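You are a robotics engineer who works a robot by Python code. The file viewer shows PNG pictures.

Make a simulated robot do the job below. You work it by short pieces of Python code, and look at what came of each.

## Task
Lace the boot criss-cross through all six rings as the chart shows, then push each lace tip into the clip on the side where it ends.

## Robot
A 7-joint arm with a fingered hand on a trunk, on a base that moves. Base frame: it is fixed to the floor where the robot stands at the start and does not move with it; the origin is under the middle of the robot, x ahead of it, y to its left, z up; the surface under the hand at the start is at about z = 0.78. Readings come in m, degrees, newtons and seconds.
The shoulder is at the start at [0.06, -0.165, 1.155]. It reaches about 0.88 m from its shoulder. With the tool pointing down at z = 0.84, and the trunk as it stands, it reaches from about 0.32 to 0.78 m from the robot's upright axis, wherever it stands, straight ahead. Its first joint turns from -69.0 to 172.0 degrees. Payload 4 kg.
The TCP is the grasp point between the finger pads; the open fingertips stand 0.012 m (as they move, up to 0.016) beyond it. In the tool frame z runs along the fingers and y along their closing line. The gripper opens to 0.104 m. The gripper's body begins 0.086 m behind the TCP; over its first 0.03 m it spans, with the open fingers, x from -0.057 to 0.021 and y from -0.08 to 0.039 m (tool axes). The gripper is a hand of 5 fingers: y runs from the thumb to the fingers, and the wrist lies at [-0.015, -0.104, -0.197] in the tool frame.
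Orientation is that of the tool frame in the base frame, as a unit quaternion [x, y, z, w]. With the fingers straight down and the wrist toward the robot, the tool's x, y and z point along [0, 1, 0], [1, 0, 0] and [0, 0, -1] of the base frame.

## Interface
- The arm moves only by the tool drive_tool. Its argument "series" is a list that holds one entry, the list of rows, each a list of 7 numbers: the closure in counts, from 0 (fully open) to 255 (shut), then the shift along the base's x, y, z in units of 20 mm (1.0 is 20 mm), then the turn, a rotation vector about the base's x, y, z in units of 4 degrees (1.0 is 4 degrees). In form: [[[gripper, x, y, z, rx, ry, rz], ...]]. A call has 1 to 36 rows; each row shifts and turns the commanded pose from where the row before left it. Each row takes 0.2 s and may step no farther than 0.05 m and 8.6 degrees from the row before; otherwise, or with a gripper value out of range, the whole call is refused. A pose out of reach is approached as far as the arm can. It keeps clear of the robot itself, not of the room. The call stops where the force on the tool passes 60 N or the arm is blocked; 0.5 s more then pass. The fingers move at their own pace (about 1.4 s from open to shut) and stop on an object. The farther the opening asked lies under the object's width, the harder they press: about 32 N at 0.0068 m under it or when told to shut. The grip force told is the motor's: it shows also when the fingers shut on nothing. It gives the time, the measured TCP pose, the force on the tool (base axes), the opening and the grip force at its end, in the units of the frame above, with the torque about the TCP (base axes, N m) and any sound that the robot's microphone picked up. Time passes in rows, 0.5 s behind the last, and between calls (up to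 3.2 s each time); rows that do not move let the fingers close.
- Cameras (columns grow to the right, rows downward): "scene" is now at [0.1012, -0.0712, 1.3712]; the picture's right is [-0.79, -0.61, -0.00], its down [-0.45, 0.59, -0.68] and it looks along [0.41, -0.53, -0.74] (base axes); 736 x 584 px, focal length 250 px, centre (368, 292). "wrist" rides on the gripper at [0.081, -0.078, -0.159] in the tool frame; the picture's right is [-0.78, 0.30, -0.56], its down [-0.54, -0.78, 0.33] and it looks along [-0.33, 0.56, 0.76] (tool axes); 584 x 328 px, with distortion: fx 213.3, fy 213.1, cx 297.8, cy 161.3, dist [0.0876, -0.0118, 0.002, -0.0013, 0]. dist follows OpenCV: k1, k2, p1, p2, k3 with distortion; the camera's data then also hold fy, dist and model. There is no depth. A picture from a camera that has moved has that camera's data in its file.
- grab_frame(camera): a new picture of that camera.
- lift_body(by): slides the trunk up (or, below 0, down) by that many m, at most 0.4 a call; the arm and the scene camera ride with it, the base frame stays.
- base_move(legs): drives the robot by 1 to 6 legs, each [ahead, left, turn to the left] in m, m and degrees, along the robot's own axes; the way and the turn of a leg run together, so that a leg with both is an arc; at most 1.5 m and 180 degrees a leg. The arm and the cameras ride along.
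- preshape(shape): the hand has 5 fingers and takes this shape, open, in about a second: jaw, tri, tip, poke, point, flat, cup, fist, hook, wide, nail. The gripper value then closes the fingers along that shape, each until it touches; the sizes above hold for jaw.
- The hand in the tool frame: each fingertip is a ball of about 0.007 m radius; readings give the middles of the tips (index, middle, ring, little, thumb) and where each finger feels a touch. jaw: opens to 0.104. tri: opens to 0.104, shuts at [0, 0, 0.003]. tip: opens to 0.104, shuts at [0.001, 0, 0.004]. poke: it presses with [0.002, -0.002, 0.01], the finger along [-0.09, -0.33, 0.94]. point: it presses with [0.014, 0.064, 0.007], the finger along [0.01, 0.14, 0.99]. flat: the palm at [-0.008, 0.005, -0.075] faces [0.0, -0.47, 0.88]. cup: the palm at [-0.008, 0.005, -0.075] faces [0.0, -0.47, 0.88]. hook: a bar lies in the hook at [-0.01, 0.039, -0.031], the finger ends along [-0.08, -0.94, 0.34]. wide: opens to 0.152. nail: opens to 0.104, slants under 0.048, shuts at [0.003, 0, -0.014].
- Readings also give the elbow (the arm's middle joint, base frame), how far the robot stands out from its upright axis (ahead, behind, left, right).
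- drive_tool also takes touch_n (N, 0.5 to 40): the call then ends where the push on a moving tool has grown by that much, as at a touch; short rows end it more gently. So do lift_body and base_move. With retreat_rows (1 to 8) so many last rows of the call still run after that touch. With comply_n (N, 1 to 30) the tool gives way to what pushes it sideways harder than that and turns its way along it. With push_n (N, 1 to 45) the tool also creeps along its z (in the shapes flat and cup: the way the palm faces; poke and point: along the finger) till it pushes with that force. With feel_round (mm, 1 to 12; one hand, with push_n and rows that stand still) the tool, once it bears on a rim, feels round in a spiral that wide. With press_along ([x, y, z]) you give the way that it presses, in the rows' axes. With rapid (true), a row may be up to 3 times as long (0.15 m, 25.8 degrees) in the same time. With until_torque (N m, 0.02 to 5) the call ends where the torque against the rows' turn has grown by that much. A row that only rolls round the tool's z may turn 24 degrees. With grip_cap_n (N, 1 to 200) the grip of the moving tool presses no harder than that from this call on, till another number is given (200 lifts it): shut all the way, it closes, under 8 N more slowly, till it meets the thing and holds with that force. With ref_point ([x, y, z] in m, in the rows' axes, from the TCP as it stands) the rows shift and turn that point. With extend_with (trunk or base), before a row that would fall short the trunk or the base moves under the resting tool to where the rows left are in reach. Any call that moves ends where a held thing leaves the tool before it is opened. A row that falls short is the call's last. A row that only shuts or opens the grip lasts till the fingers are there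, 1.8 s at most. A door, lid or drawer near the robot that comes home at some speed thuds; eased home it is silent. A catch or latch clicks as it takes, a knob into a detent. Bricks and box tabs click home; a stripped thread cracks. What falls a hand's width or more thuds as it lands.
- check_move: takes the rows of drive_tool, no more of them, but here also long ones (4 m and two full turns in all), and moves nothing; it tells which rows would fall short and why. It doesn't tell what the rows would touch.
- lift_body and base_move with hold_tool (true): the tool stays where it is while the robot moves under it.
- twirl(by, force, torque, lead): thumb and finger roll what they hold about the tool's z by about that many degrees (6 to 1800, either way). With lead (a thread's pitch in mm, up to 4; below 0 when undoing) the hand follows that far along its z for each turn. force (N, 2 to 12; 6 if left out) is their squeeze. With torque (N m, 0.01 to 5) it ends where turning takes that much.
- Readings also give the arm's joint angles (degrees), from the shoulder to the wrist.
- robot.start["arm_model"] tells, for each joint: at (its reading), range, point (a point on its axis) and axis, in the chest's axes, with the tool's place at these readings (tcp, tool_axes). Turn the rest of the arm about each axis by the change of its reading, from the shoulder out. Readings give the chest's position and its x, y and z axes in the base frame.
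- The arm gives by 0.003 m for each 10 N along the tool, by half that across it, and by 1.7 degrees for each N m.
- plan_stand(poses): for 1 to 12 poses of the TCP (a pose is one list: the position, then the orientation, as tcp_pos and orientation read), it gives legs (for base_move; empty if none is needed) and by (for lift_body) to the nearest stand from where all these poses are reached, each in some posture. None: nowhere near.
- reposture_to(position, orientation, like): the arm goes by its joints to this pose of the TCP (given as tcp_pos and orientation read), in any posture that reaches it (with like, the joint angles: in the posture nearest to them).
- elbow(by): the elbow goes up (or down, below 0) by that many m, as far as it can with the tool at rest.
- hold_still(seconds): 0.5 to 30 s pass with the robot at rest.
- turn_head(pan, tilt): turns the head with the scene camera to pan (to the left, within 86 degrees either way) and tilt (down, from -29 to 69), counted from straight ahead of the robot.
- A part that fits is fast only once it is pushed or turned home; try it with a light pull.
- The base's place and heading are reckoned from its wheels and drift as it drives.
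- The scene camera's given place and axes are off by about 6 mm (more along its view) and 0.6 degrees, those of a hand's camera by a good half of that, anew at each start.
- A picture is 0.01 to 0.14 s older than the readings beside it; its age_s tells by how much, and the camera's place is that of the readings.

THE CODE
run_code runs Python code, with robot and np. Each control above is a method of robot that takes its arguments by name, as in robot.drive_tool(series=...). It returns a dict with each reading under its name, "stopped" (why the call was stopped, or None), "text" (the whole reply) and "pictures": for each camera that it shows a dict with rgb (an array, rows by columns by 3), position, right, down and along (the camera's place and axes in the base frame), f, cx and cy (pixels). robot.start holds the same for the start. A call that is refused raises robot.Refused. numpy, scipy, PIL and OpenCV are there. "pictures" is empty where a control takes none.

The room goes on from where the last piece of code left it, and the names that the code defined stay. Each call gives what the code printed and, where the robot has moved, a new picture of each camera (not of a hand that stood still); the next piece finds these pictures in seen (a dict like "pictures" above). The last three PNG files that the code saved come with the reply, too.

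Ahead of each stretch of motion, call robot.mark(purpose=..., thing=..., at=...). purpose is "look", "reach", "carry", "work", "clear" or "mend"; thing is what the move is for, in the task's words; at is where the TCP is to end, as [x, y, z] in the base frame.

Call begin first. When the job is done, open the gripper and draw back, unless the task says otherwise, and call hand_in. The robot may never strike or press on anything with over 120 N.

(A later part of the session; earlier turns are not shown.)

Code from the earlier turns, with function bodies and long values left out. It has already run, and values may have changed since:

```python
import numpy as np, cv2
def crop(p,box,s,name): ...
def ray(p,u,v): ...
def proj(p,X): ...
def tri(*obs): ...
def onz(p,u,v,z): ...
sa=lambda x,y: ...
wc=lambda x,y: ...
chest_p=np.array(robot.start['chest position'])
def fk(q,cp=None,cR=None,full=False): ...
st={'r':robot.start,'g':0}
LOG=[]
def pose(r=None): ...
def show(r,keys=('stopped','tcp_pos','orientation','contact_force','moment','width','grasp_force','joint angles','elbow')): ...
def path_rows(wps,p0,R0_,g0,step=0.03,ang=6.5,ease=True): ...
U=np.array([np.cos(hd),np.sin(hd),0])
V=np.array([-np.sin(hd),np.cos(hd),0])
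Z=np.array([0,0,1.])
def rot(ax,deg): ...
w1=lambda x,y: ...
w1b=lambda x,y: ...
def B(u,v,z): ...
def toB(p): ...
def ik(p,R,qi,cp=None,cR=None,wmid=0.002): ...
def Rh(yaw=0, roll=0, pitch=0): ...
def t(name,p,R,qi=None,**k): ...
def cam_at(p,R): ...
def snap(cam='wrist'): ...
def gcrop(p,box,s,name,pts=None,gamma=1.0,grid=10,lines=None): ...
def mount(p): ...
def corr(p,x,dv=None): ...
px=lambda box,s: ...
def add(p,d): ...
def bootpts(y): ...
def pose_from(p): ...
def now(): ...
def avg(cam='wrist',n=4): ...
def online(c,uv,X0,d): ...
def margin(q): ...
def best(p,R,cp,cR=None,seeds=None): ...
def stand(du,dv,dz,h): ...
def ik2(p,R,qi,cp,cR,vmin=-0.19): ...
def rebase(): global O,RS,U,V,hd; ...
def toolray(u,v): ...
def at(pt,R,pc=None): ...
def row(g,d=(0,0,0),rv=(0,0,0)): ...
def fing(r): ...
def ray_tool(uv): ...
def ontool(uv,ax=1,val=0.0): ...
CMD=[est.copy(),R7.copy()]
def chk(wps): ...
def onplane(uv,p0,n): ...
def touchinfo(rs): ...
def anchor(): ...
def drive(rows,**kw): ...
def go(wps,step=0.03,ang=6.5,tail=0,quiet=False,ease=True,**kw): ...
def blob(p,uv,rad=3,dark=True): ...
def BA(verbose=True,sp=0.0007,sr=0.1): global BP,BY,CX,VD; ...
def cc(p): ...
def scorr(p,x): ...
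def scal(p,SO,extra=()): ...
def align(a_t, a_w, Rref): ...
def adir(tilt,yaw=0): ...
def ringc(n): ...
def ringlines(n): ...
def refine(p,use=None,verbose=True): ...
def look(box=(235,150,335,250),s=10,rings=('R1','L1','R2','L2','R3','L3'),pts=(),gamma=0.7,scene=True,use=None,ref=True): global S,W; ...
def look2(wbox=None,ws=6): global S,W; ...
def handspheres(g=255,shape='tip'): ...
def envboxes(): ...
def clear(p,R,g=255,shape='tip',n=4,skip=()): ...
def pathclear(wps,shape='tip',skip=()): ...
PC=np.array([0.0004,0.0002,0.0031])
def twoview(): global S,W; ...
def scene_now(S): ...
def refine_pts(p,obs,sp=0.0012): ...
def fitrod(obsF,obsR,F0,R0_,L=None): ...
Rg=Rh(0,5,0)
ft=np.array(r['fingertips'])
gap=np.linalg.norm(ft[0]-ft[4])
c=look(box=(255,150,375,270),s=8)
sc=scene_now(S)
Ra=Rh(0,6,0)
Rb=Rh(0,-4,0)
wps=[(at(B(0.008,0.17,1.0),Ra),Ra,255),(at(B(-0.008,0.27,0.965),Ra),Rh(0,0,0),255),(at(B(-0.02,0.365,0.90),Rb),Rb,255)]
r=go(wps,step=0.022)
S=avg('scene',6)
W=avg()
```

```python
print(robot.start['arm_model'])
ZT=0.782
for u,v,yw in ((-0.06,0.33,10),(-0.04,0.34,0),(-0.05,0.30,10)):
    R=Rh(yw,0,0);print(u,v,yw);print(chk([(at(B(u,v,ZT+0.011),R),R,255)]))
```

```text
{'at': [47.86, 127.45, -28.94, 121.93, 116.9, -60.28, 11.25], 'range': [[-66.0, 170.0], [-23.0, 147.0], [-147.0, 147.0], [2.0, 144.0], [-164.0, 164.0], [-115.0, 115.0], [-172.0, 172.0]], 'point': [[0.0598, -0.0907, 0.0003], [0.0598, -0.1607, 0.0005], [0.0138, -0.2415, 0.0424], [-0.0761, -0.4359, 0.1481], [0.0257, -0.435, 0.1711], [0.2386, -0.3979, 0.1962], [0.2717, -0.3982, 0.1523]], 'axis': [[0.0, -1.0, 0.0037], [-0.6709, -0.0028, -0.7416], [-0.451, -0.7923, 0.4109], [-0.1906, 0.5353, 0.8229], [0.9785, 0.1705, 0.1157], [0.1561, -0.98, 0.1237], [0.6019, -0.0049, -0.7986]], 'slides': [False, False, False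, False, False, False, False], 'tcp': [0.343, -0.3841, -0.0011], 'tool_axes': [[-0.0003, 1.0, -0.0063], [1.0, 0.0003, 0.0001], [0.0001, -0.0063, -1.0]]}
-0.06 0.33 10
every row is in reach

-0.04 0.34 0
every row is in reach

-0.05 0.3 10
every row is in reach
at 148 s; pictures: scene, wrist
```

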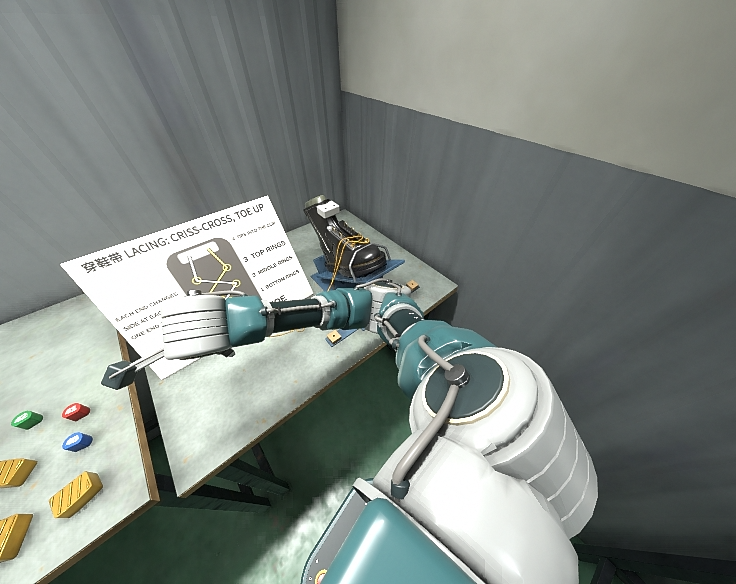

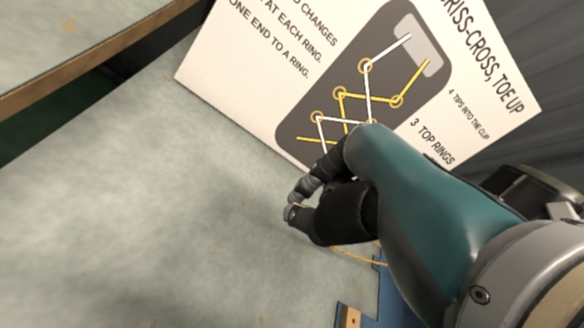

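```python
qn=np.array(st['r']['joint angles']);print(qn,toB(st['r']['elbow']))
print(st['r']['chest position'],chest_p)
for u,v,yw,ro,pi in ((-0.05,0.33,10,0,0),(-0.05,0.33,10,0,15),(-0.05,0.33,10,-10,15),(-0.05,0.28,10,0,0),(0.008,0.195,-90,0,0),(0.008,0.195,-75,0,0),(0.008,0.195,90,0,0)):
    R=Rh(yw,ro,pi);t(f'{u},{v},{yw},{ro},{pi}',at(B(u,v,ZT+0.011),R),R)
R=Rh(-90,0,0)
print(chk([(at(B(0.0,0.22,0.86),Rh(-45,0,0)),Rh(-45,0,0),255),(at(B(0.008,0.195,0.80),R),R,255)]))
```

```text
[  45.4   35.5  -49.9  125.2   24.3 -109.9   65.5] [-0.1811  0.0802  0.9641]
[0.0022, -0.0032, 1.1555] [-0.0002 -0.0051  1.1554]
-0.05,0.33,10,0,0      [ 45.  55. -72. 127.  23. -77.  75.] 0.0 0.0 elbow [-0.22 -0.02  1.01] wrist [-0.15  0.3   0.99]
-0.05,0.33,10,0,15     [  3.  39. -33. 131.  -5. -73.  53.] 0.0 0.0 elbow [-0.35  0.02  0.89] wrist [-0.2   0.29  0.96]
-0.05,0.33,10,-10,15   [ -3.  22. -25. 130. -16. -77.  30.] 0.0 0.0 elbow [-0.4   0.09  0.84] wrist [-0.2   0.32  0.96]
-0.05,0.28,10,0,0      [ 37.  64. -64. 128.  24. -71.  71.] 0.0 0.0 elbow [-0.26 -0.05  1.03] wrist [-0.15  0.25  0.99]
0.008,0.195,-90,0,0    [  83.   47. -108.   99.   67. -102.  158.] 0.0 0.0 elbow [-0.14  0.04  1.12] wrist [-0.01  0.3   0.99]
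0.008,0.195,-75,0,0    [  78.   51. -103.  105.   56. -101.  147.] 0.0 0.0 elbow [-0.15  0.02  1.1 ] wrist [-0.03  0.29  0.99]
0.008,0.195,90,0,0     [ 34.  63. -42.  90. 102. -69. -68.] 0.0 0.0 elbow [-0.26 -0.05  1.02] wrist [0.02 0.09 0.99]
every row is in reach
at 148 s; pictures: scene, wrist
```

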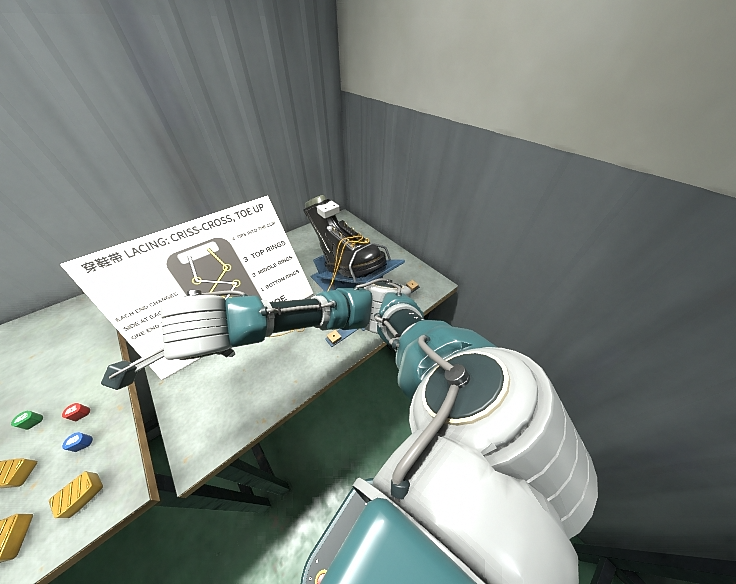

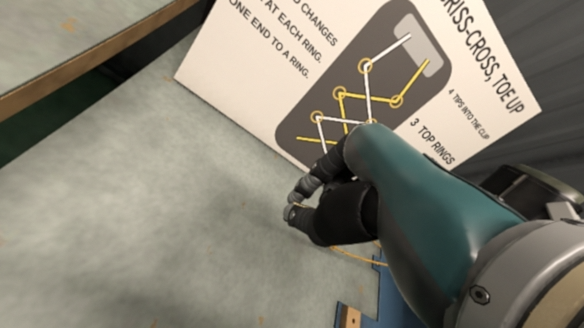

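```python
Ra=Rh(6,-2,0);Rb=Rh(10,0,0)
wps=[(at(B(-0.045,0.372,0.85),Ra),Ra,255),(at(B(-0.055,0.355,ZT+0.022),Rb),Rb,255)]
pe=at(B(-0.055,0.353,ZT+0.012),Rb)
robot.mark(purpose='carry',thing='right lace tip, lay on the table',at=list(map(float,pe)))
r=go(wps,step=0.02)
print(r.get('touch'))
r=go([(pe,Rb,255)],step=0.005,touch_n=3)
print(r.get('touch'))
W=avg();gcrop(W,(235,150,355,270),8,'a.png',gamma=0.7,grid=5)
```

```text
{'stopped': None, 'tcp_pos': [0.4532, -0.1085, 0.8059], 'orientation': [0.721, 0.693, 0.006, -0.003], 'contact_force': [-0.8, -0.5, 0.2], 'moment': [-0.01, 0.03, -0.03], 'width': 0.0, 'grasp_force': 3.3, 'joint angles': [30.7, 45.8, -53.7, 127.8, 18.8, -86.1, 64.6], 'elbow': [0.1999, -0.3994, 0.9487]}
{'touch': [[0.0001, 0.0013, 0.0024], None, None, None, [0.0017, -0.0019, 0.0023]], "joints allow a turn about the tool's z of": [40.0, -240.0]}
reading-cmd mm [-2.3  0.2 -1.2] at [-0.0551  0.3546  0.8071]
[[0.0001, 0.0013, 0.0024], None, None, None, [0.0017, -0.0019, 0.0023]]
{'stopped': None, 'tcp_pos': [0.4538, -0.1103, 0.7973], 'orientation': [0.721, 0.693, 0.007, -0.002], 'contact_force': [-0.2, -0.7, 0.1], 'moment': [-0.01, -0.03, -0.01], 'width': 0.0, 'grasp_force': 3.3, 'joint angles': [29.7, 45.9, -54.0, 126.9, 17.8, -84.6, 64.7], 'elbow': [0.1925, -0.3999, 0.9483]}
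{'touch': [[0.0017, 0.0013, 0.0028], None, None, None, [0.0011, -0.0019, 0.0026]], "joints allow a turn about the tool's z of": [40.0, -240.0]}
reading-cmd mm [-1.2  0.4  0.2] at [-0.0551  0.3526  0.7971]
[[0.0017, 0.0013, 0.0028], None, None, None, [0.0011, -0.0019, 0.0026]]
at 151 s; pictures: scene, wrist, a.png
```

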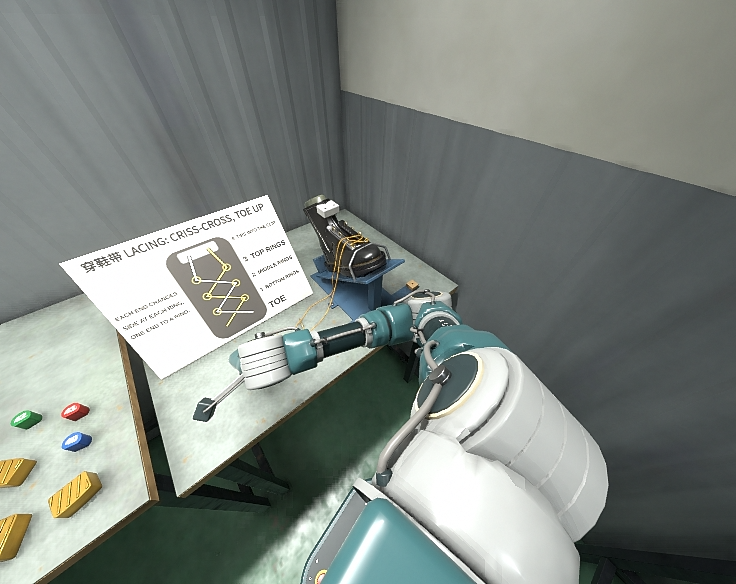

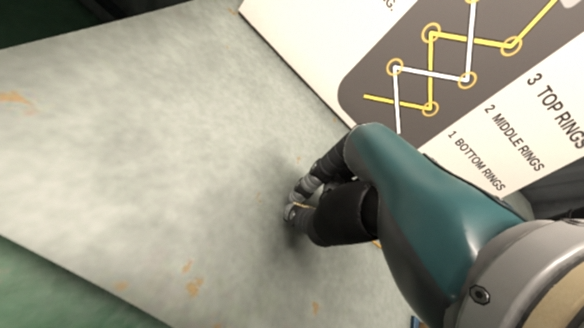

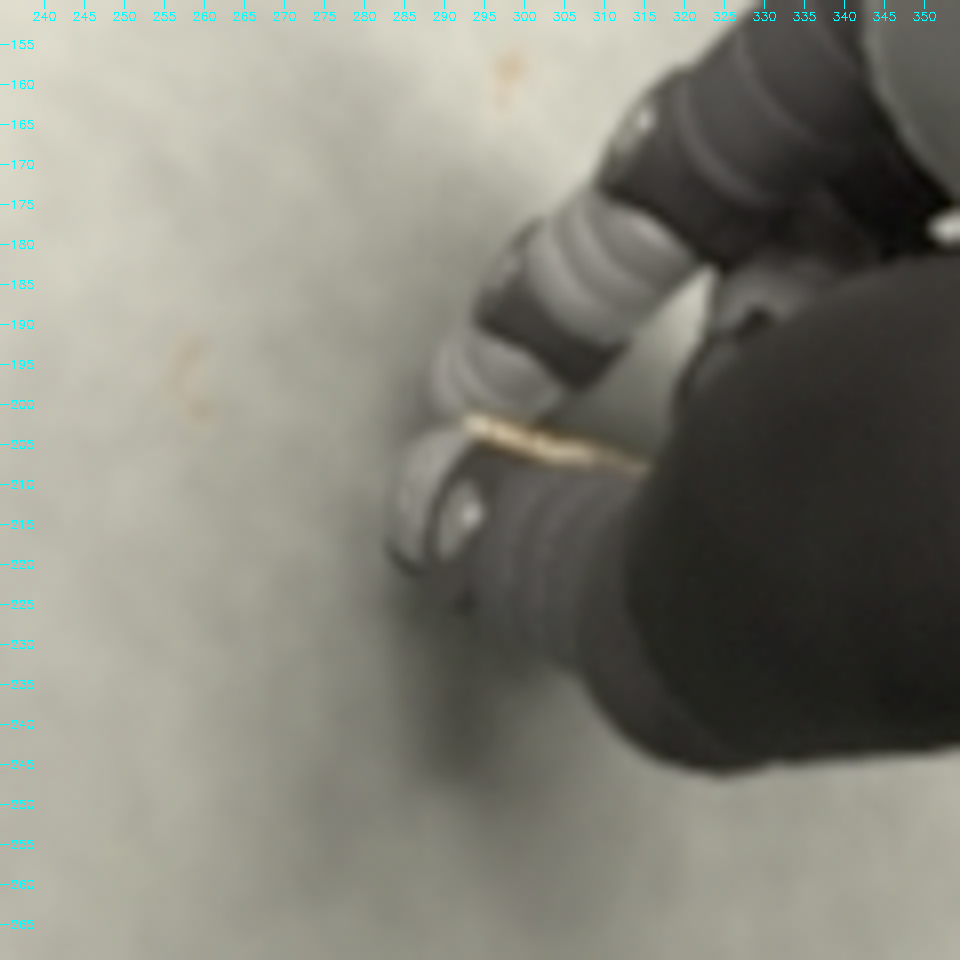

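```python
r=go([(CMD[0]-0.008*Z,Rb,255)],step=0.003,touch_n=2)
print(r.get('touch'),'nail touch tcp z',r['tcp_pos'][2])
Rc=Rh(-30,0,0);Rd=Rh(-65,0,0)
pe=B(-0.012,0.205,0.85)
robot.mark(purpose='reach',thing='left lace tip on the table',at=list(map(float,pe)))
drive([[228,0,0,0.05,0,0,0]])
r=go([(CMD[0]+0.025*Z,Rb,215),(B(-0.04,0.29,0.855),Rc,200),(pe,Rd,200)],step=0.03,ang=7.5)
W=avg();S=avg('scene',6)
gcrop(W,(180,100,420,328),4,'a.png',gamma=0.8,grid=20)
```

```text
{'stopped': "stopped in row 4: the force on the tool changed by as much as was asked; the commanded pose now lies on the row's line, as far along as the tool got", 'tcp_pos': [0.4536, -0.1107, 0.7919], 'orientation': [0.721, 0.693, 0.006, -0.003], 'contact_force': [0.2, -0.7, 1.4], 'moment': [0.02, 0.03, 0.03], 'width': 0.0, 'grasp_force': 2.8, 'joint angles': [29.3, 45.9, -54.1, 126.4, 17.3, -83.9, 64.7], 'elbow': [0.1925, -0.4001, 0.947]}
{'touch': [[0.0019, 0.0019, 0.0035], None, None, None, [0.0013, -0.0038, 0.0038]], "joints allow a turn about the tool's z of": [40.0, -240.0], 'stopped in row 4': "the force on the tool changed by as much as was asked; the commanded pose now lies on the row's line, as far along as the tool got"}
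reading-cmd mm [ 0.1 -0.2 -0.2] at [-0.0566  0.3524  0.7921]
[[0.0019, 0.0019, 0.0035], None, None, None, [0.0013, -0.0038, 0.0038]] nail touch tcp z 0.7919
{'stopped': None, 'tcp_pos': [0.466, -0.2626, 0.847], 'orientation': [0.994, 0.106, 0.0, 0.0], 'contact_force': [-0.9, 0.3, 0.6], 'moment': [-0.01, 0.0, 0.0], 'width': 0.0218, 'grasp_force': 0.1, 'joint angles': [62.8, 54.2, -76.9, 116.3, 45.4, -115.5, 132.6], 'elbow': [0.2522, -0.4283, 1.0605]}
{"joints allow a turn about the tool's z of": [40.0, -290.0]}
reading-cmd mm [ 1.2  1.5 -3. ] at [-0.012  0.205  0.85 ]
at 157 s; pictures: scene, wrist, a.png
```

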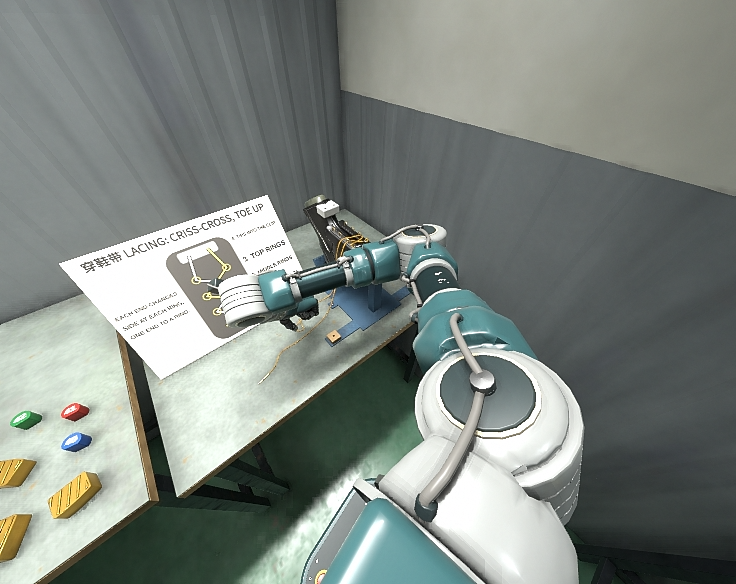

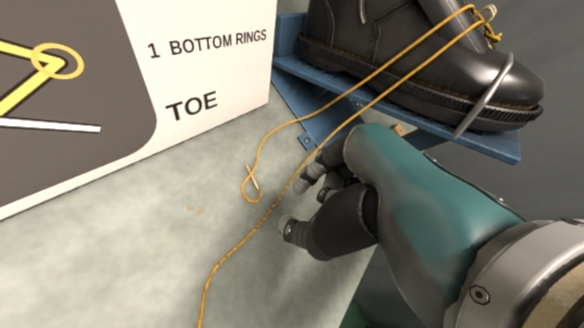

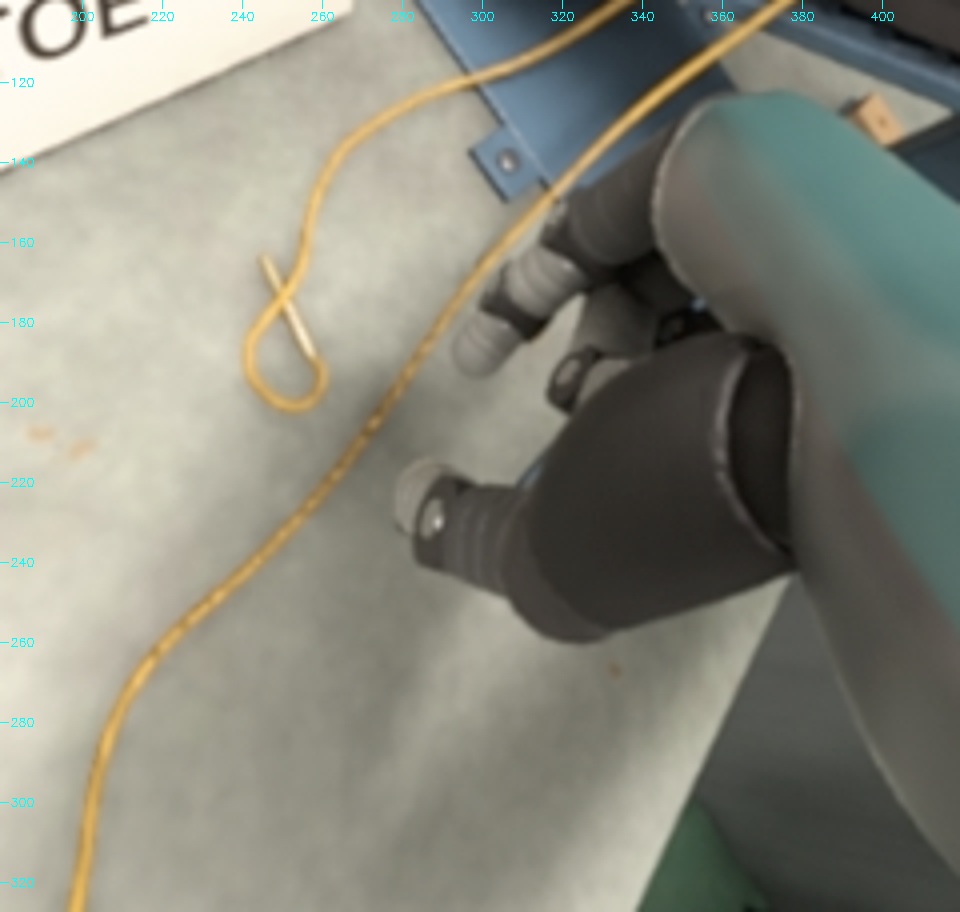

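```python
c=cc(W);tt,RR=c['tool'];print('cam tool',toB(tt),'cmd',toB(CMD[0]))
gcrop(W,(225,150,285,210),16,'a.png',gamma=0.9,grid=5)
gcrop(W,(430,0,520,70),11,'b.png',gamma=0.8,grid=5,lines=[proj(c,ringlines(n)) for n in ('L1','L2','R1')])
for z in (0.782,0.784,0.786):
    a=onz(c,258.0,189.0,z);b=onz(c,245.2,163.3,z);print(z,toB(a),toB(b),np.linalg.norm(a-b),np.degrees(np.arctan2((b-a)@V,(b-a)@U)))
for uv in ((260,194),(253,201),(242,190),(250.5,173.5),(275,200),(255,230)): print(uv,toB(onz(c,*uv,0.7835)))
```

```text
cam tool [-0.0112  0.2075  0.8482] cmd [-0.012  0.205  0.85 ]
0.782 [0.0149 0.1949 0.782 ] [0.0476 0.1885 0.782 ] 0.033316052574105394 -11.023636382400644
0.784 [0.0151 0.1959 0.784 ] [0.0475 0.1896 0.784 ] 0.03301886200558487 -11.023636382400587
0.786 [0.0152 0.1969 0.786 ] [0.0473 0.1907 0.786 ] 0.03272167143706432 -11.023636382400657
(260, 194) [0.0091 0.1973 0.7835]
(253, 201) [0.008  0.209  0.7835]
(242, 190) [0.025  0.2116 0.7835]
(250.5, 173.5) [0.0344 0.1916 0.7835]
(275, 200) [-0.0076  0.1864  0.7835]
(255, 230) [-0.0171  0.2261  0.7835]
at 157 s; pictures: a.png, b.png
```

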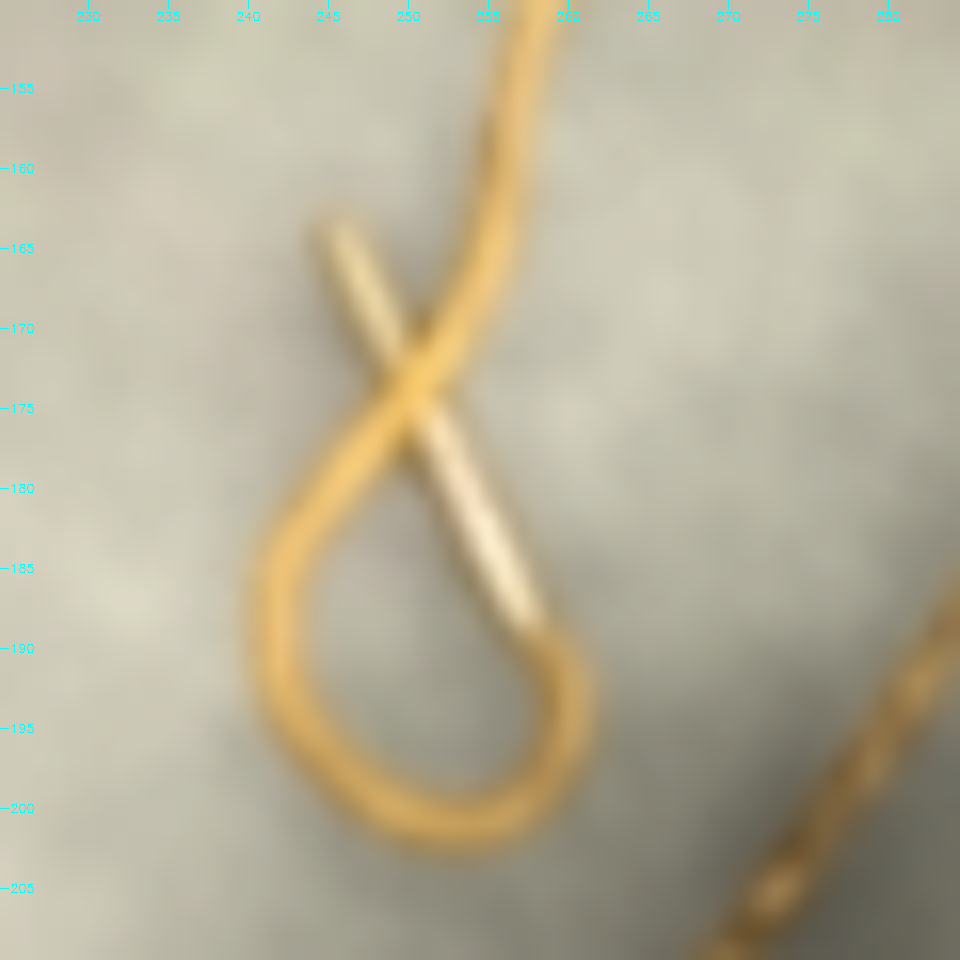

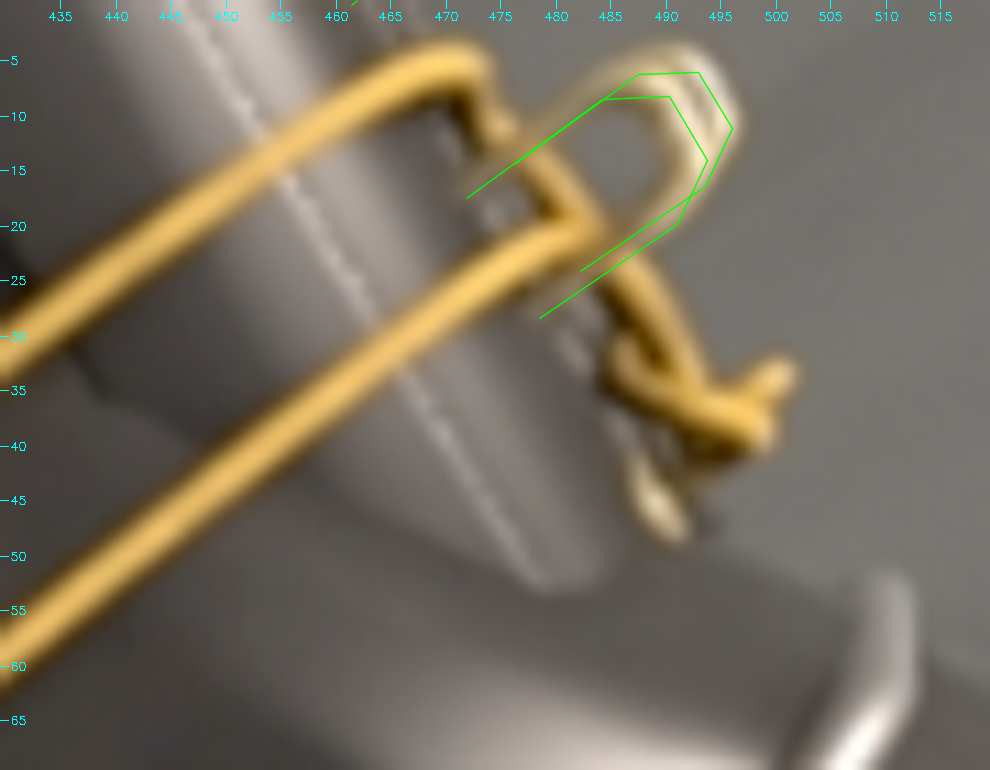

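```python
PN=np.array([0.0026,-0.001,-0.014])
rear=onz(c,258.0,189.0,0.7835);front=onz(c,245.2,163.3,0.7835);ax=(front-rear)/np.linalg.norm(front-rear)
gp=rear+0.0045*ax
Rn=Rh(-94,0,0)
pe=at(gp+0.022*Z,Rn,PN)
print(chk([(pe,Rn,220),(at(gp+0.003*Z,Rn,PN),Rn,220)]))
robot.mark(purpose='reach',thing='left lace tip on the table',at=list(map(float,at(gp+0.005*Z,Rn,PN))))
r=robot.preshape(shape='nail');st['r']=r;st['g']=0;LOG.append(r)
r=go([(at(gp+0.045*Z,Rn,PN),Rh(-90,0,0),200),(pe,Rn,220)],step=0.012,ang=4.5,tail=1)
print(r['fingertips'][0],r['fingertips'][4],r['width'])
W=avg();c=cc(W);tt,RR=c['tool']
ft=np.array(r['fingertips'])
gcrop(W,(255,160,345,250),11,'a.png',gamma=0.8,grid=5,pts=proj(c,np.array([rear,front,gp,tt+RR@ft[0],tt+RR@ft[4]])))
print('mid',toB(tt+RR@((ft[0]+ft[4])/2)),'gp',toB(gp))
```

```text
every row is in reach

{'stopped': None, 'tcp_pos': [0.4897, -0.2799, 0.7911], 'orientation': [0.99, -0.144, -0.001, 0.002], 'contact_force': [-0.4, 0.7, -0.5], 'moment': [0.01, 0.0, 0.0], 'width': 0.0174, 'grasp_force': 3.1, 'joint angles': [63.7, 46.6, -81.6, 95.6, 55.2, -114.9, 153.3], 'elbow': [0.2854, -0.3954, 1.0457]}
{"joints allow a turn about the tool's z of": [20.0, -130.0]}
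reading-cmd mm [-0.8  1.3 -0.4] at [0.0168 0.194  0.7915]
[0.0031, 0.0153, -0.0134] [0.0023, -0.0163, -0.0145] 0.0174
mid [0.0191 0.1962 0.8047] gp [0.0195 0.1948 0.7835]
at 160 s; pictures: scene, wrist, a.png
```

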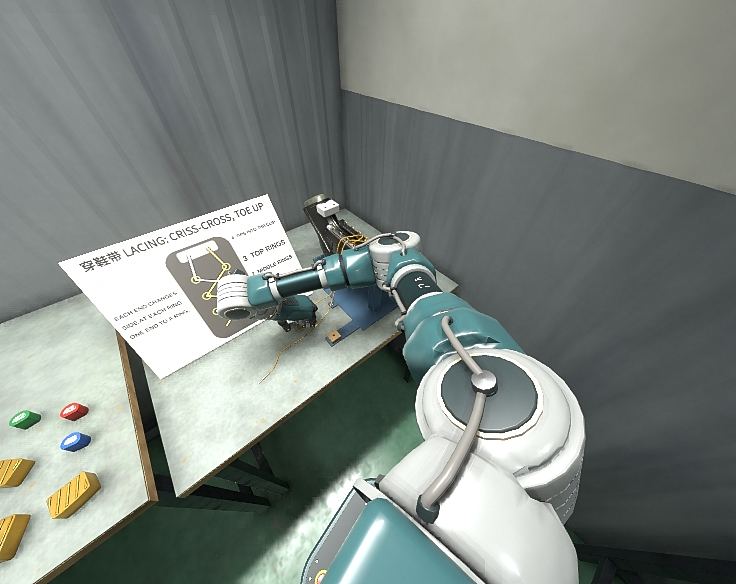

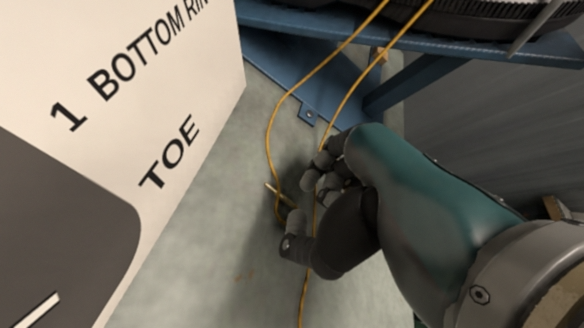

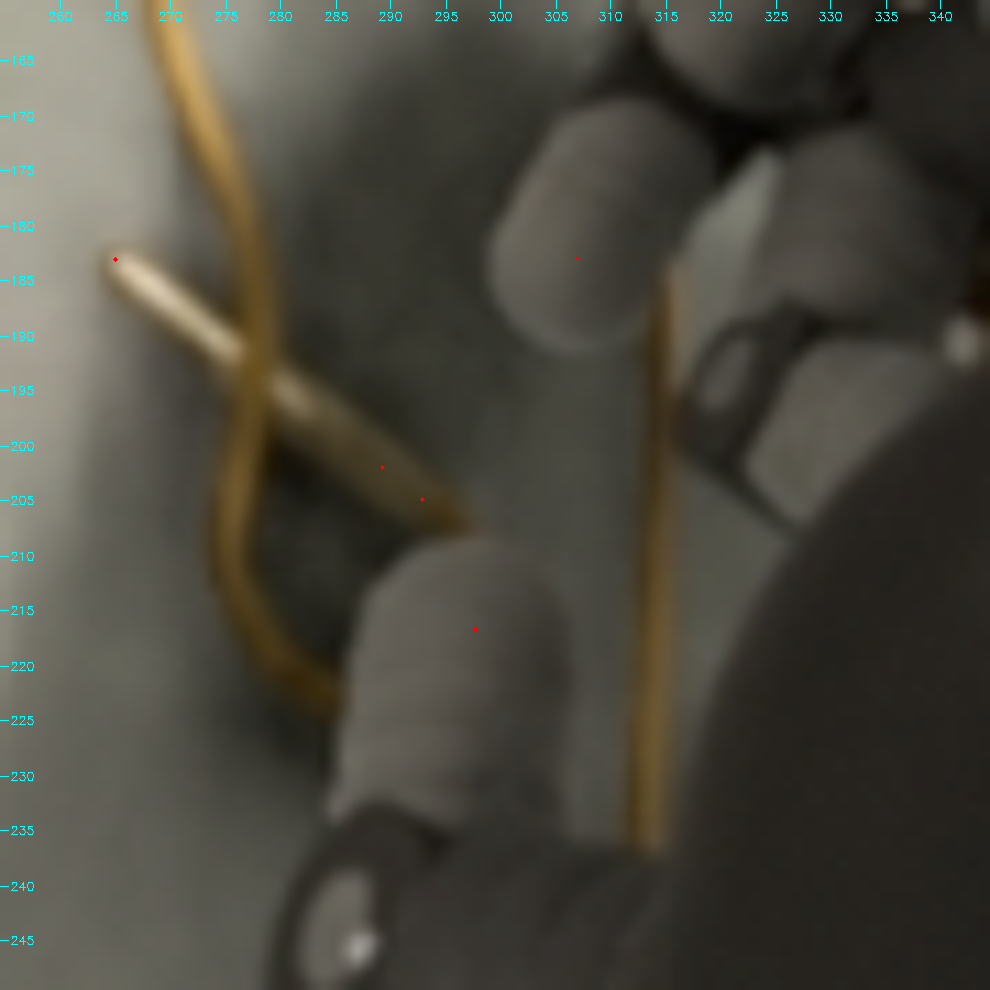

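```python
pe=at(gp+0.002*Z-0.001*V+0.0004*U,Rn,PN)
r=go([(at(gp+0.011*Z-0.001*V+0.0004*U,Rn,PN),Rn,228),(pe,Rn,228)],step=0.004,touch_n=2.5)
print(r['fingertips'][0],r['fingertips'][4],r['width'],r.get('touch'))
W=avg();c=cc(W);tt,RR=c['tool']
ft=np.array(r['fingertips'])
gcrop(W,(255,160,345,250),11,'a.png',gamma=0.6,grid=5,pts=proj(c,np.array([rear,front,gp,tt+RR@ft[0],tt+RR@ft[4]])))
print('mid',toB(tt+RR@((ft[0]+ft[4])/2)),'gp',toB(gp))
```

```text
{'stopped': "stopped in row 7: the force on the tool changed by as much as was asked; the commanded pose now lies on the row's line, as far along as the tool got", 'tcp_pos': [0.4921, -0.2835, 0.7746], 'orientation': [0.99, -0.144, -0.001, 0.001], 'contact_force': [0.0, -0.2, 0.3], 'moment': [-0.03, -0.01, 0.02], 'width': 0.0114, 'grasp_force': 0.1, 'joint angles': [62.3, 46.1, -82.0, 93.7, 53.8, -112.9, 152.7], 'elbow': [0.2795, -0.3937, 1.0381]}
{"joints allow a turn about the tool's z of": [20.0, -130.0], 'stopped in row 7': "the force on the tool changed by as much as was asked; the commanded pose now lies on the row's line, as far along as the tool got"}
reading-cmd mm [ 0.  -0.3  0.3] at [0.0188 0.1924 0.7743]
[0.0028, 0.0133, -0.0142] [0.002, -0.0128, -0.0151] 0.0114 None
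mid [0.0212 0.1923 0.7886] gp [0.0195 0.1948 0.7835]
at 162 s; pictures: scene, wrist, a.png
```

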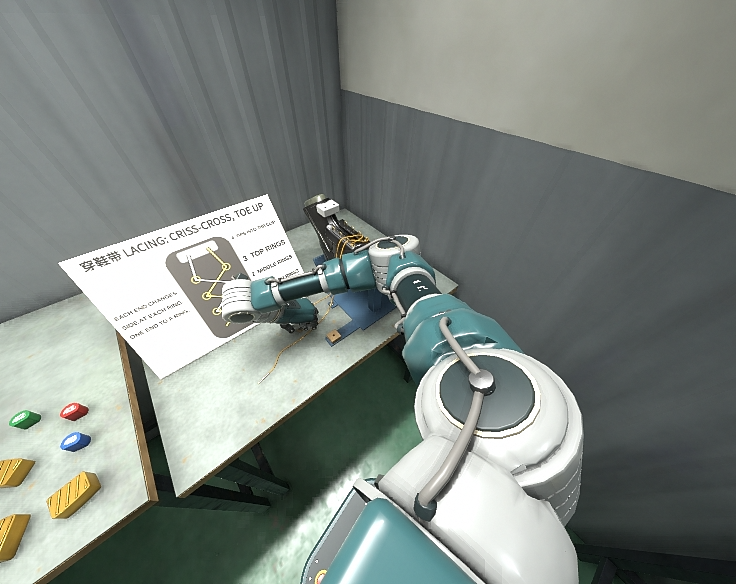

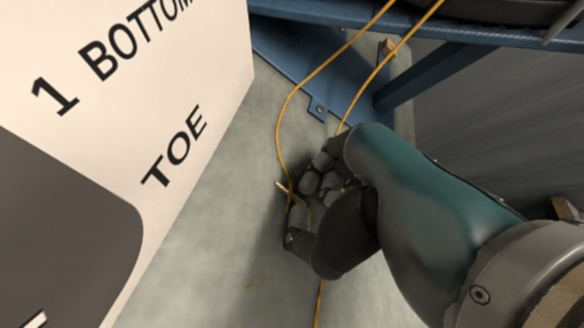

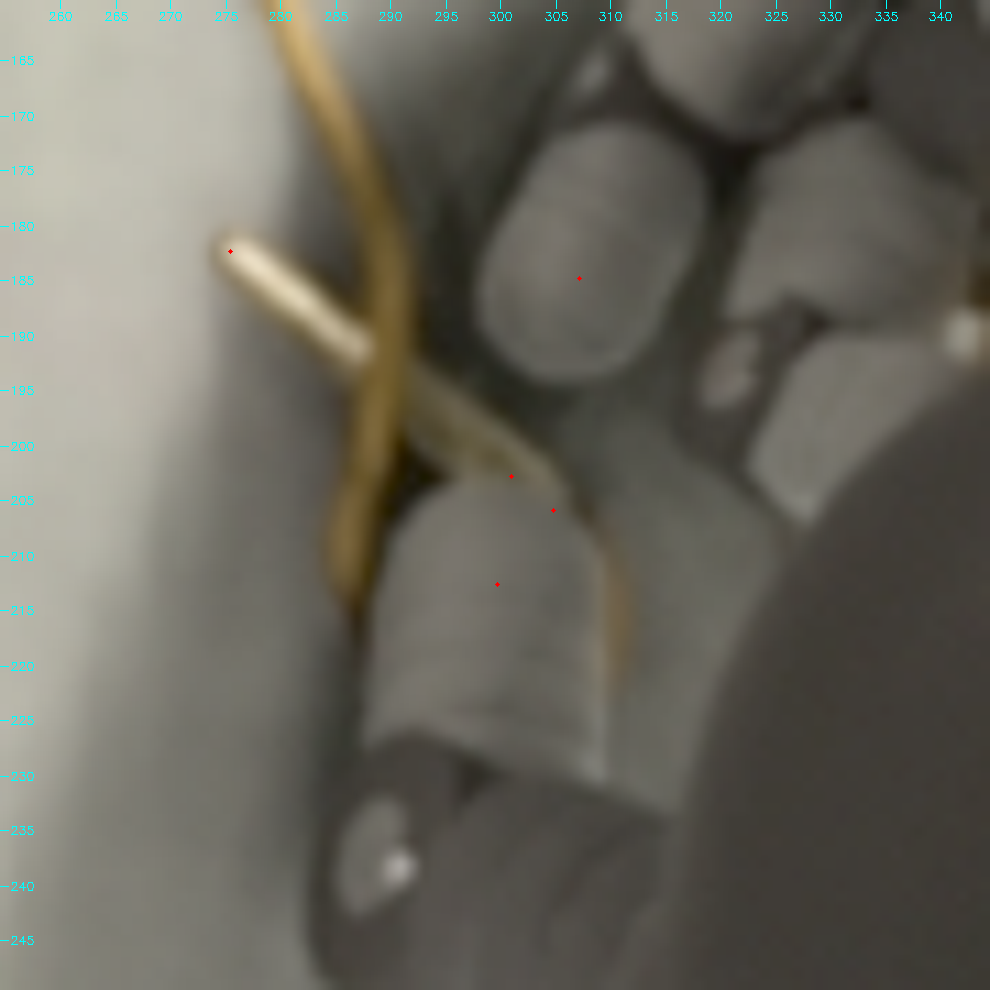

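```python
d=(-0.0015*U+0.0012*V)/0.02
r=drive([[228]+list(d)+[0,0,0],[228,0,0,0,0,0,0],[228,0,0,0,0,0,0]],push_n=3)
print(r['tcp_pos'],r['contact_force'],r.get('touch'))
r=drive([[255,0,0,0,0,0,0]]*3,push_n=3,grip_cap_n=5)
print(r['tcp_pos'],r['contact_force'],r.get('touch'),r['fingertips'][0],r['fingertips'][4],r['width'],r['grasp_force'])
W=avg();c=cc(W);tt,RR=c['tool']
ft=np.array(r['fingertips'])
gcrop(W,(255,160,345,250),11,'a.png',gamma=0.6,grid=5,pts=proj(c,np.array([rear,front,gp,tt+RR@ft[0],tt+RR@ft[4]])))
```

```text
[0.4901, -0.2817, 0.7734] [0.2, 0.0, 3.3] [[0.006, 0.0175, -0.0068], None, None, None, None]
[0.49, -0.2815, 0.773] [-0.2, -0.3, 3.3] [[0.0054, 0.0036, -0.008], None, None, None, [0.0038, -0.0029, -0.0098]] [0.0059, 0.0048, -0.0143] [0.0025, -0.0096, -0.015] 0.0001 4.8
at 165 s; pictures: scene, wrist, a.png
```

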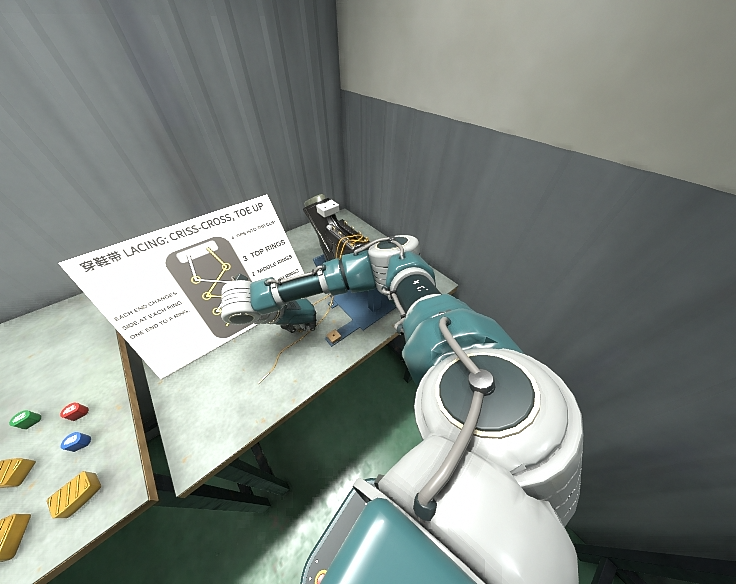

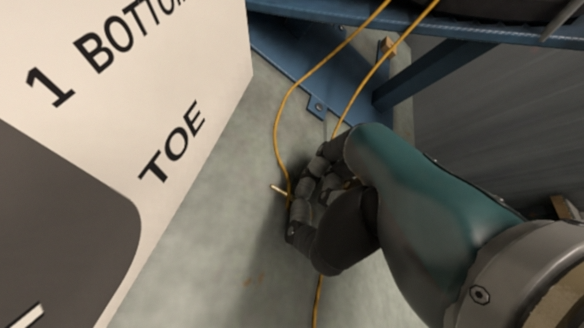

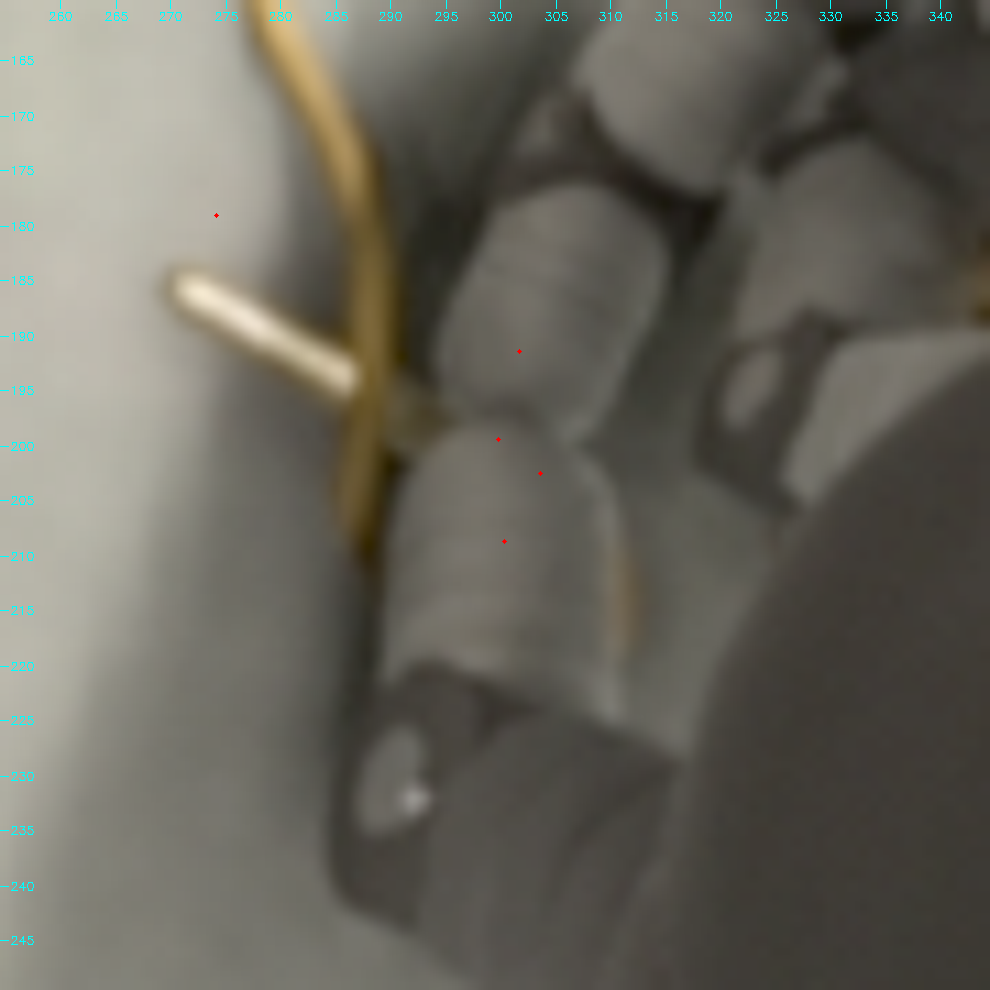

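```python
p0=CMD[0].copy();R0n=CMD[1].copy()
robot.mark(purpose='carry',thing='left lace tip, to middle left ring',at=list(map(float,p0+0.09*Z-0.03*U)))
r=drive([[255,0,0,0.3,0,0,0],[255,0,0,0.4,0,0,0]])
print(r.get('touch'),r['fingertips'][0],r['fingertips'][4])
r=go([(p0+0.03*Z-0.02*U,R0n,255),(p0+0.09*Z-0.03*U,Rh(-75,0,0),255)],step=0.015,ang=5)
print(r.get('touch'),r['fingertips'][0],r['fingertips'][4])
W=avg();c=cc(W);tt,RR=c['tool']
gcrop(W,(235,140,355,260),8,'a.png',gamma=0.7,grid=5)
```

```text
[[0.0032, 0.0002, -0.0091], None, None, None, [0.002, -0.0044, -0.0093]] [0.0034, 0.0051, -0.0134] [0.0031, -0.0098, -0.0149]
{'stopped': None, 'tcp_pos': [0.4606, -0.2756, 0.8609], 'orientation': [1.0, 0.019, -0.001, -0.001], 'contact_force': [0.0, 0.6, 0.7], 'moment': [0.03, 0.01, 0.01], 'width': 0.0001, 'grasp_force': 4.3, 'joint angles': [77.8, 55.4, -92.3, 114.5, 58.1, -113.0, 145.1], 'elbow': [0.2664, -0.4316, 1.1081]}
{'touch': [[0.002, 0.0005, -0.0088], None, None, None, [0.0017, -0.0041, -0.0092]], "joints allow a turn about the tool's z of": [30.0, -300.0]}
reading-cmd mm [-0.4 -1.3 -2.6] at [-0.0135  0.1942  0.8635]
[[0.002, 0.0005, -0.0088], None, None, None, [0.0017, -0.0041, -0.0092]] [0.0034, 0.0051, -0.0134] [0.0031, -0.0098, -0.0149]
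at 168 s; pictures: scene, wrist, a.png
```

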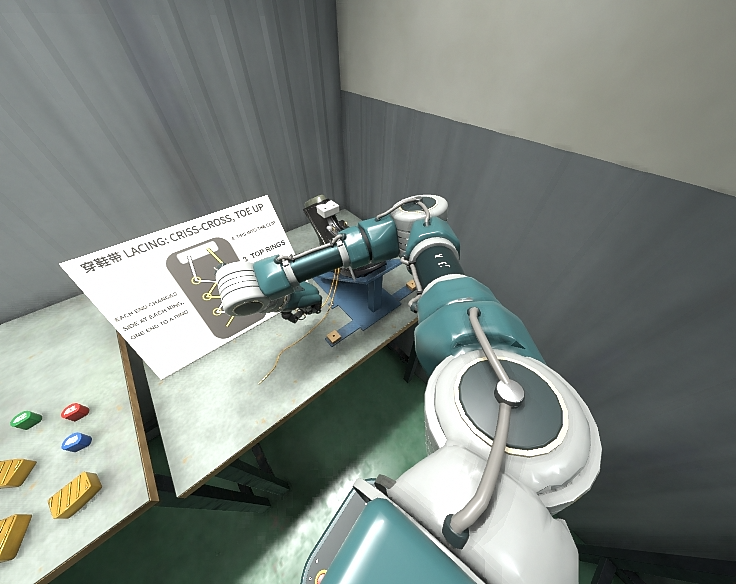

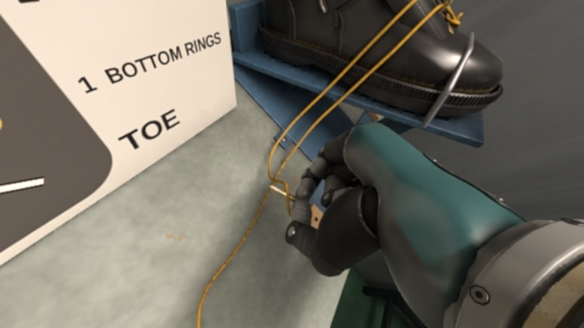

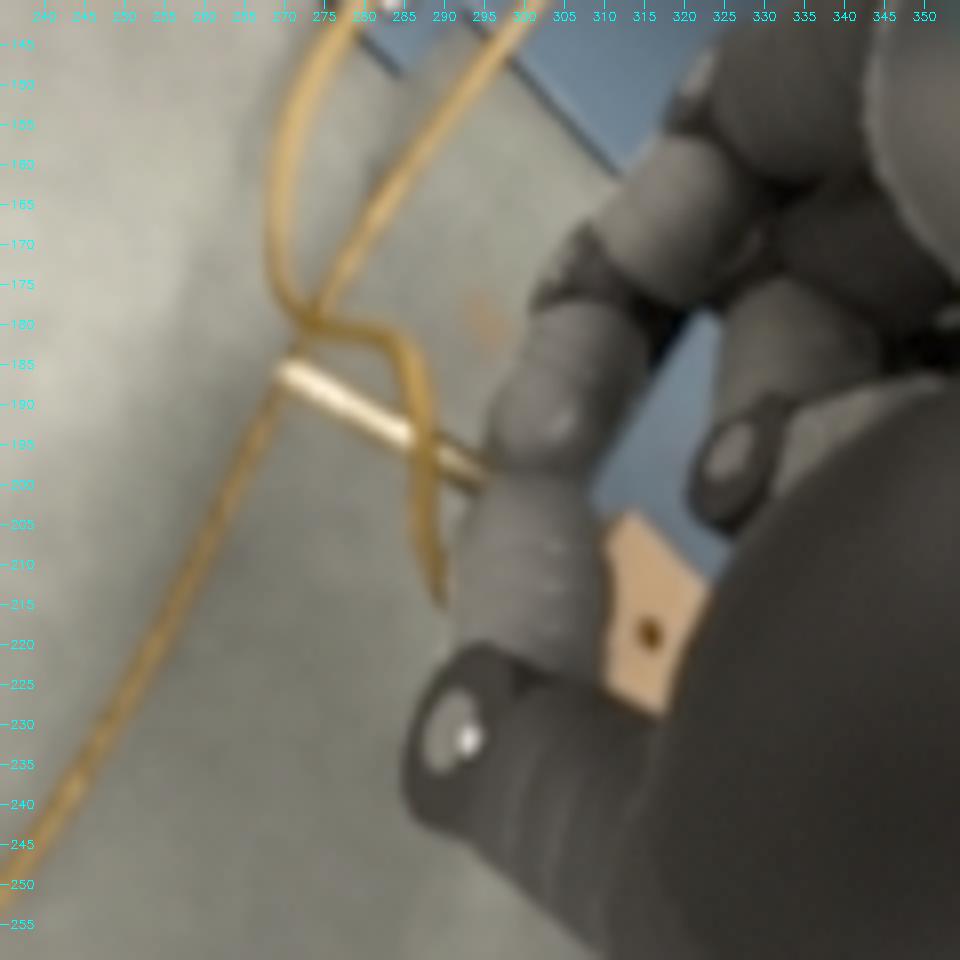

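```python
PN=np.array([0.002,-0.002,-0.009])
Ra=Rh(-50,-25,0);Rb=Rh(-25,-62,0)
wps=[(at(B(0.005,0.19,0.915),Ra,PN),Ra,255),(at(B(0.03,0.17,0.97),Rb,PN),Rb,255)]
print(chk(wps));print(pathclear(wps,'nail'))
qn=np.array(st['r']['joint angles'])
for w in wps: qn=t('wp',w[0],w[1])
```

```text
every row is in reach

[(77.9, 'idxPIP', 'plate2', 0, 20), (78.6, 'idxPIP', 'plate2', 1, 20), (79.5, 'idxPIP', 'plate2', 2, 20)]
wp                     [ 107.   45. -124.  105.   74. -104.  112.] 0.0 0.0 elbow [-0.14  0.04  1.22] wrist [-0.01  0.31  1.09]
wp                     [ 113.   29. -139.   98.   71. -110.   75.] 0.0 0.0 elbow [-0.12  0.13  1.26] wrist [0.   0.36 1.07]
at 168 s; pictures: scene, wrist
```

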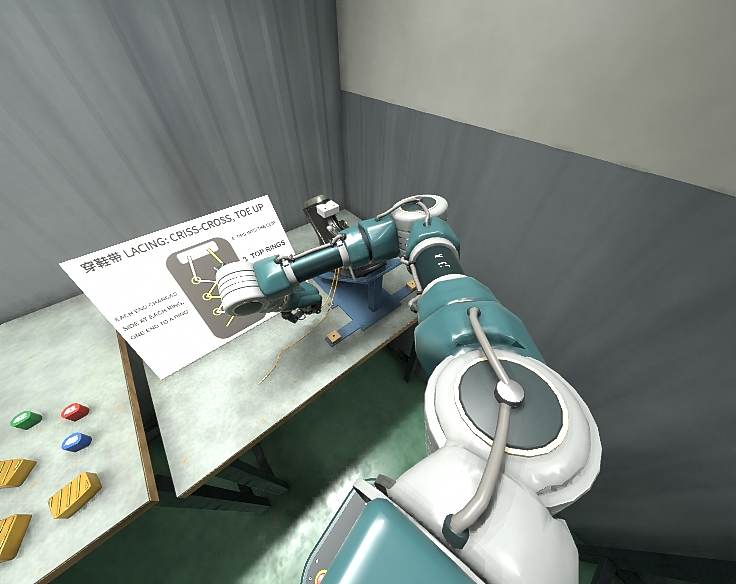

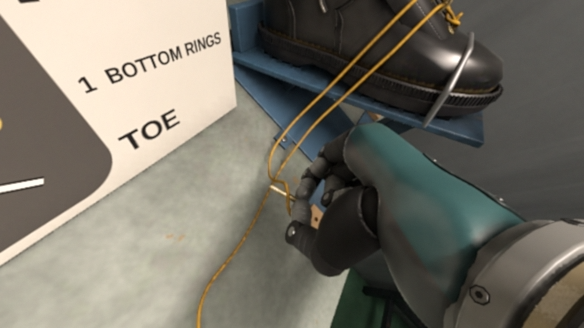

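```python
for (Ra,Rb) in ((Rh(-35,-15,10),Rh(-5,-62,15)),(Rh(-35,-25,20),Rh(-10,-62,25))):
    wps=[(at(B(0.005,0.185,0.915),Ra,PN),Ra,255),(at(B(0.035,0.15,0.975),Rb,PN),Rb,255)]
    print(chk(wps));print(pathclear(wps,'nail'))
    qn=np.array(st['r']['joint angles'])
    for w in wps: qn=t('wp',w[0],w[1])
```

```text
every row is in reach

[(72.8, 'lPIP', 'plate', 8, 26), (72.9, 'lPIP', 'plate', 9, 26), (73.2, 'lPIP', 'plate', 7, 26)]
wp                     [  96.   57. -112.  122.   45. -105.  107.] 0.0 0.0 elbow [-0.17 -0.01  1.17] wrist [-0.09  0.28  1.08]
wp                     [  77.   58.  -92.  123.    9. -115.   39.] 0.0 0.0 elbow [-0.18 -0.02  1.11] wrist [-0.1   0.29  1.06]
every row is in reach

[(78.5, 'idxPIP', 'plate2', 0, 26), (79.8, 'idxPIP', 'plate2', 1, 26), (81.3, 'idxPIP', 'plate2', 2, 26)]
wp                     [ 101.   48. -124.  121.   42. -111.  109.] 0.0 0.0 elbow [-0.14  0.03  1.19] wrist [-0.1   0.31  1.05]
wp                     [ 12.   9.  -6. 126. -46. -81. -27.] 0.0 0.0 elbow [-0.33  0.18  0.83] wrist [-0.12  0.28  1.05]
at 168 s; pictures: scene, wrist
```

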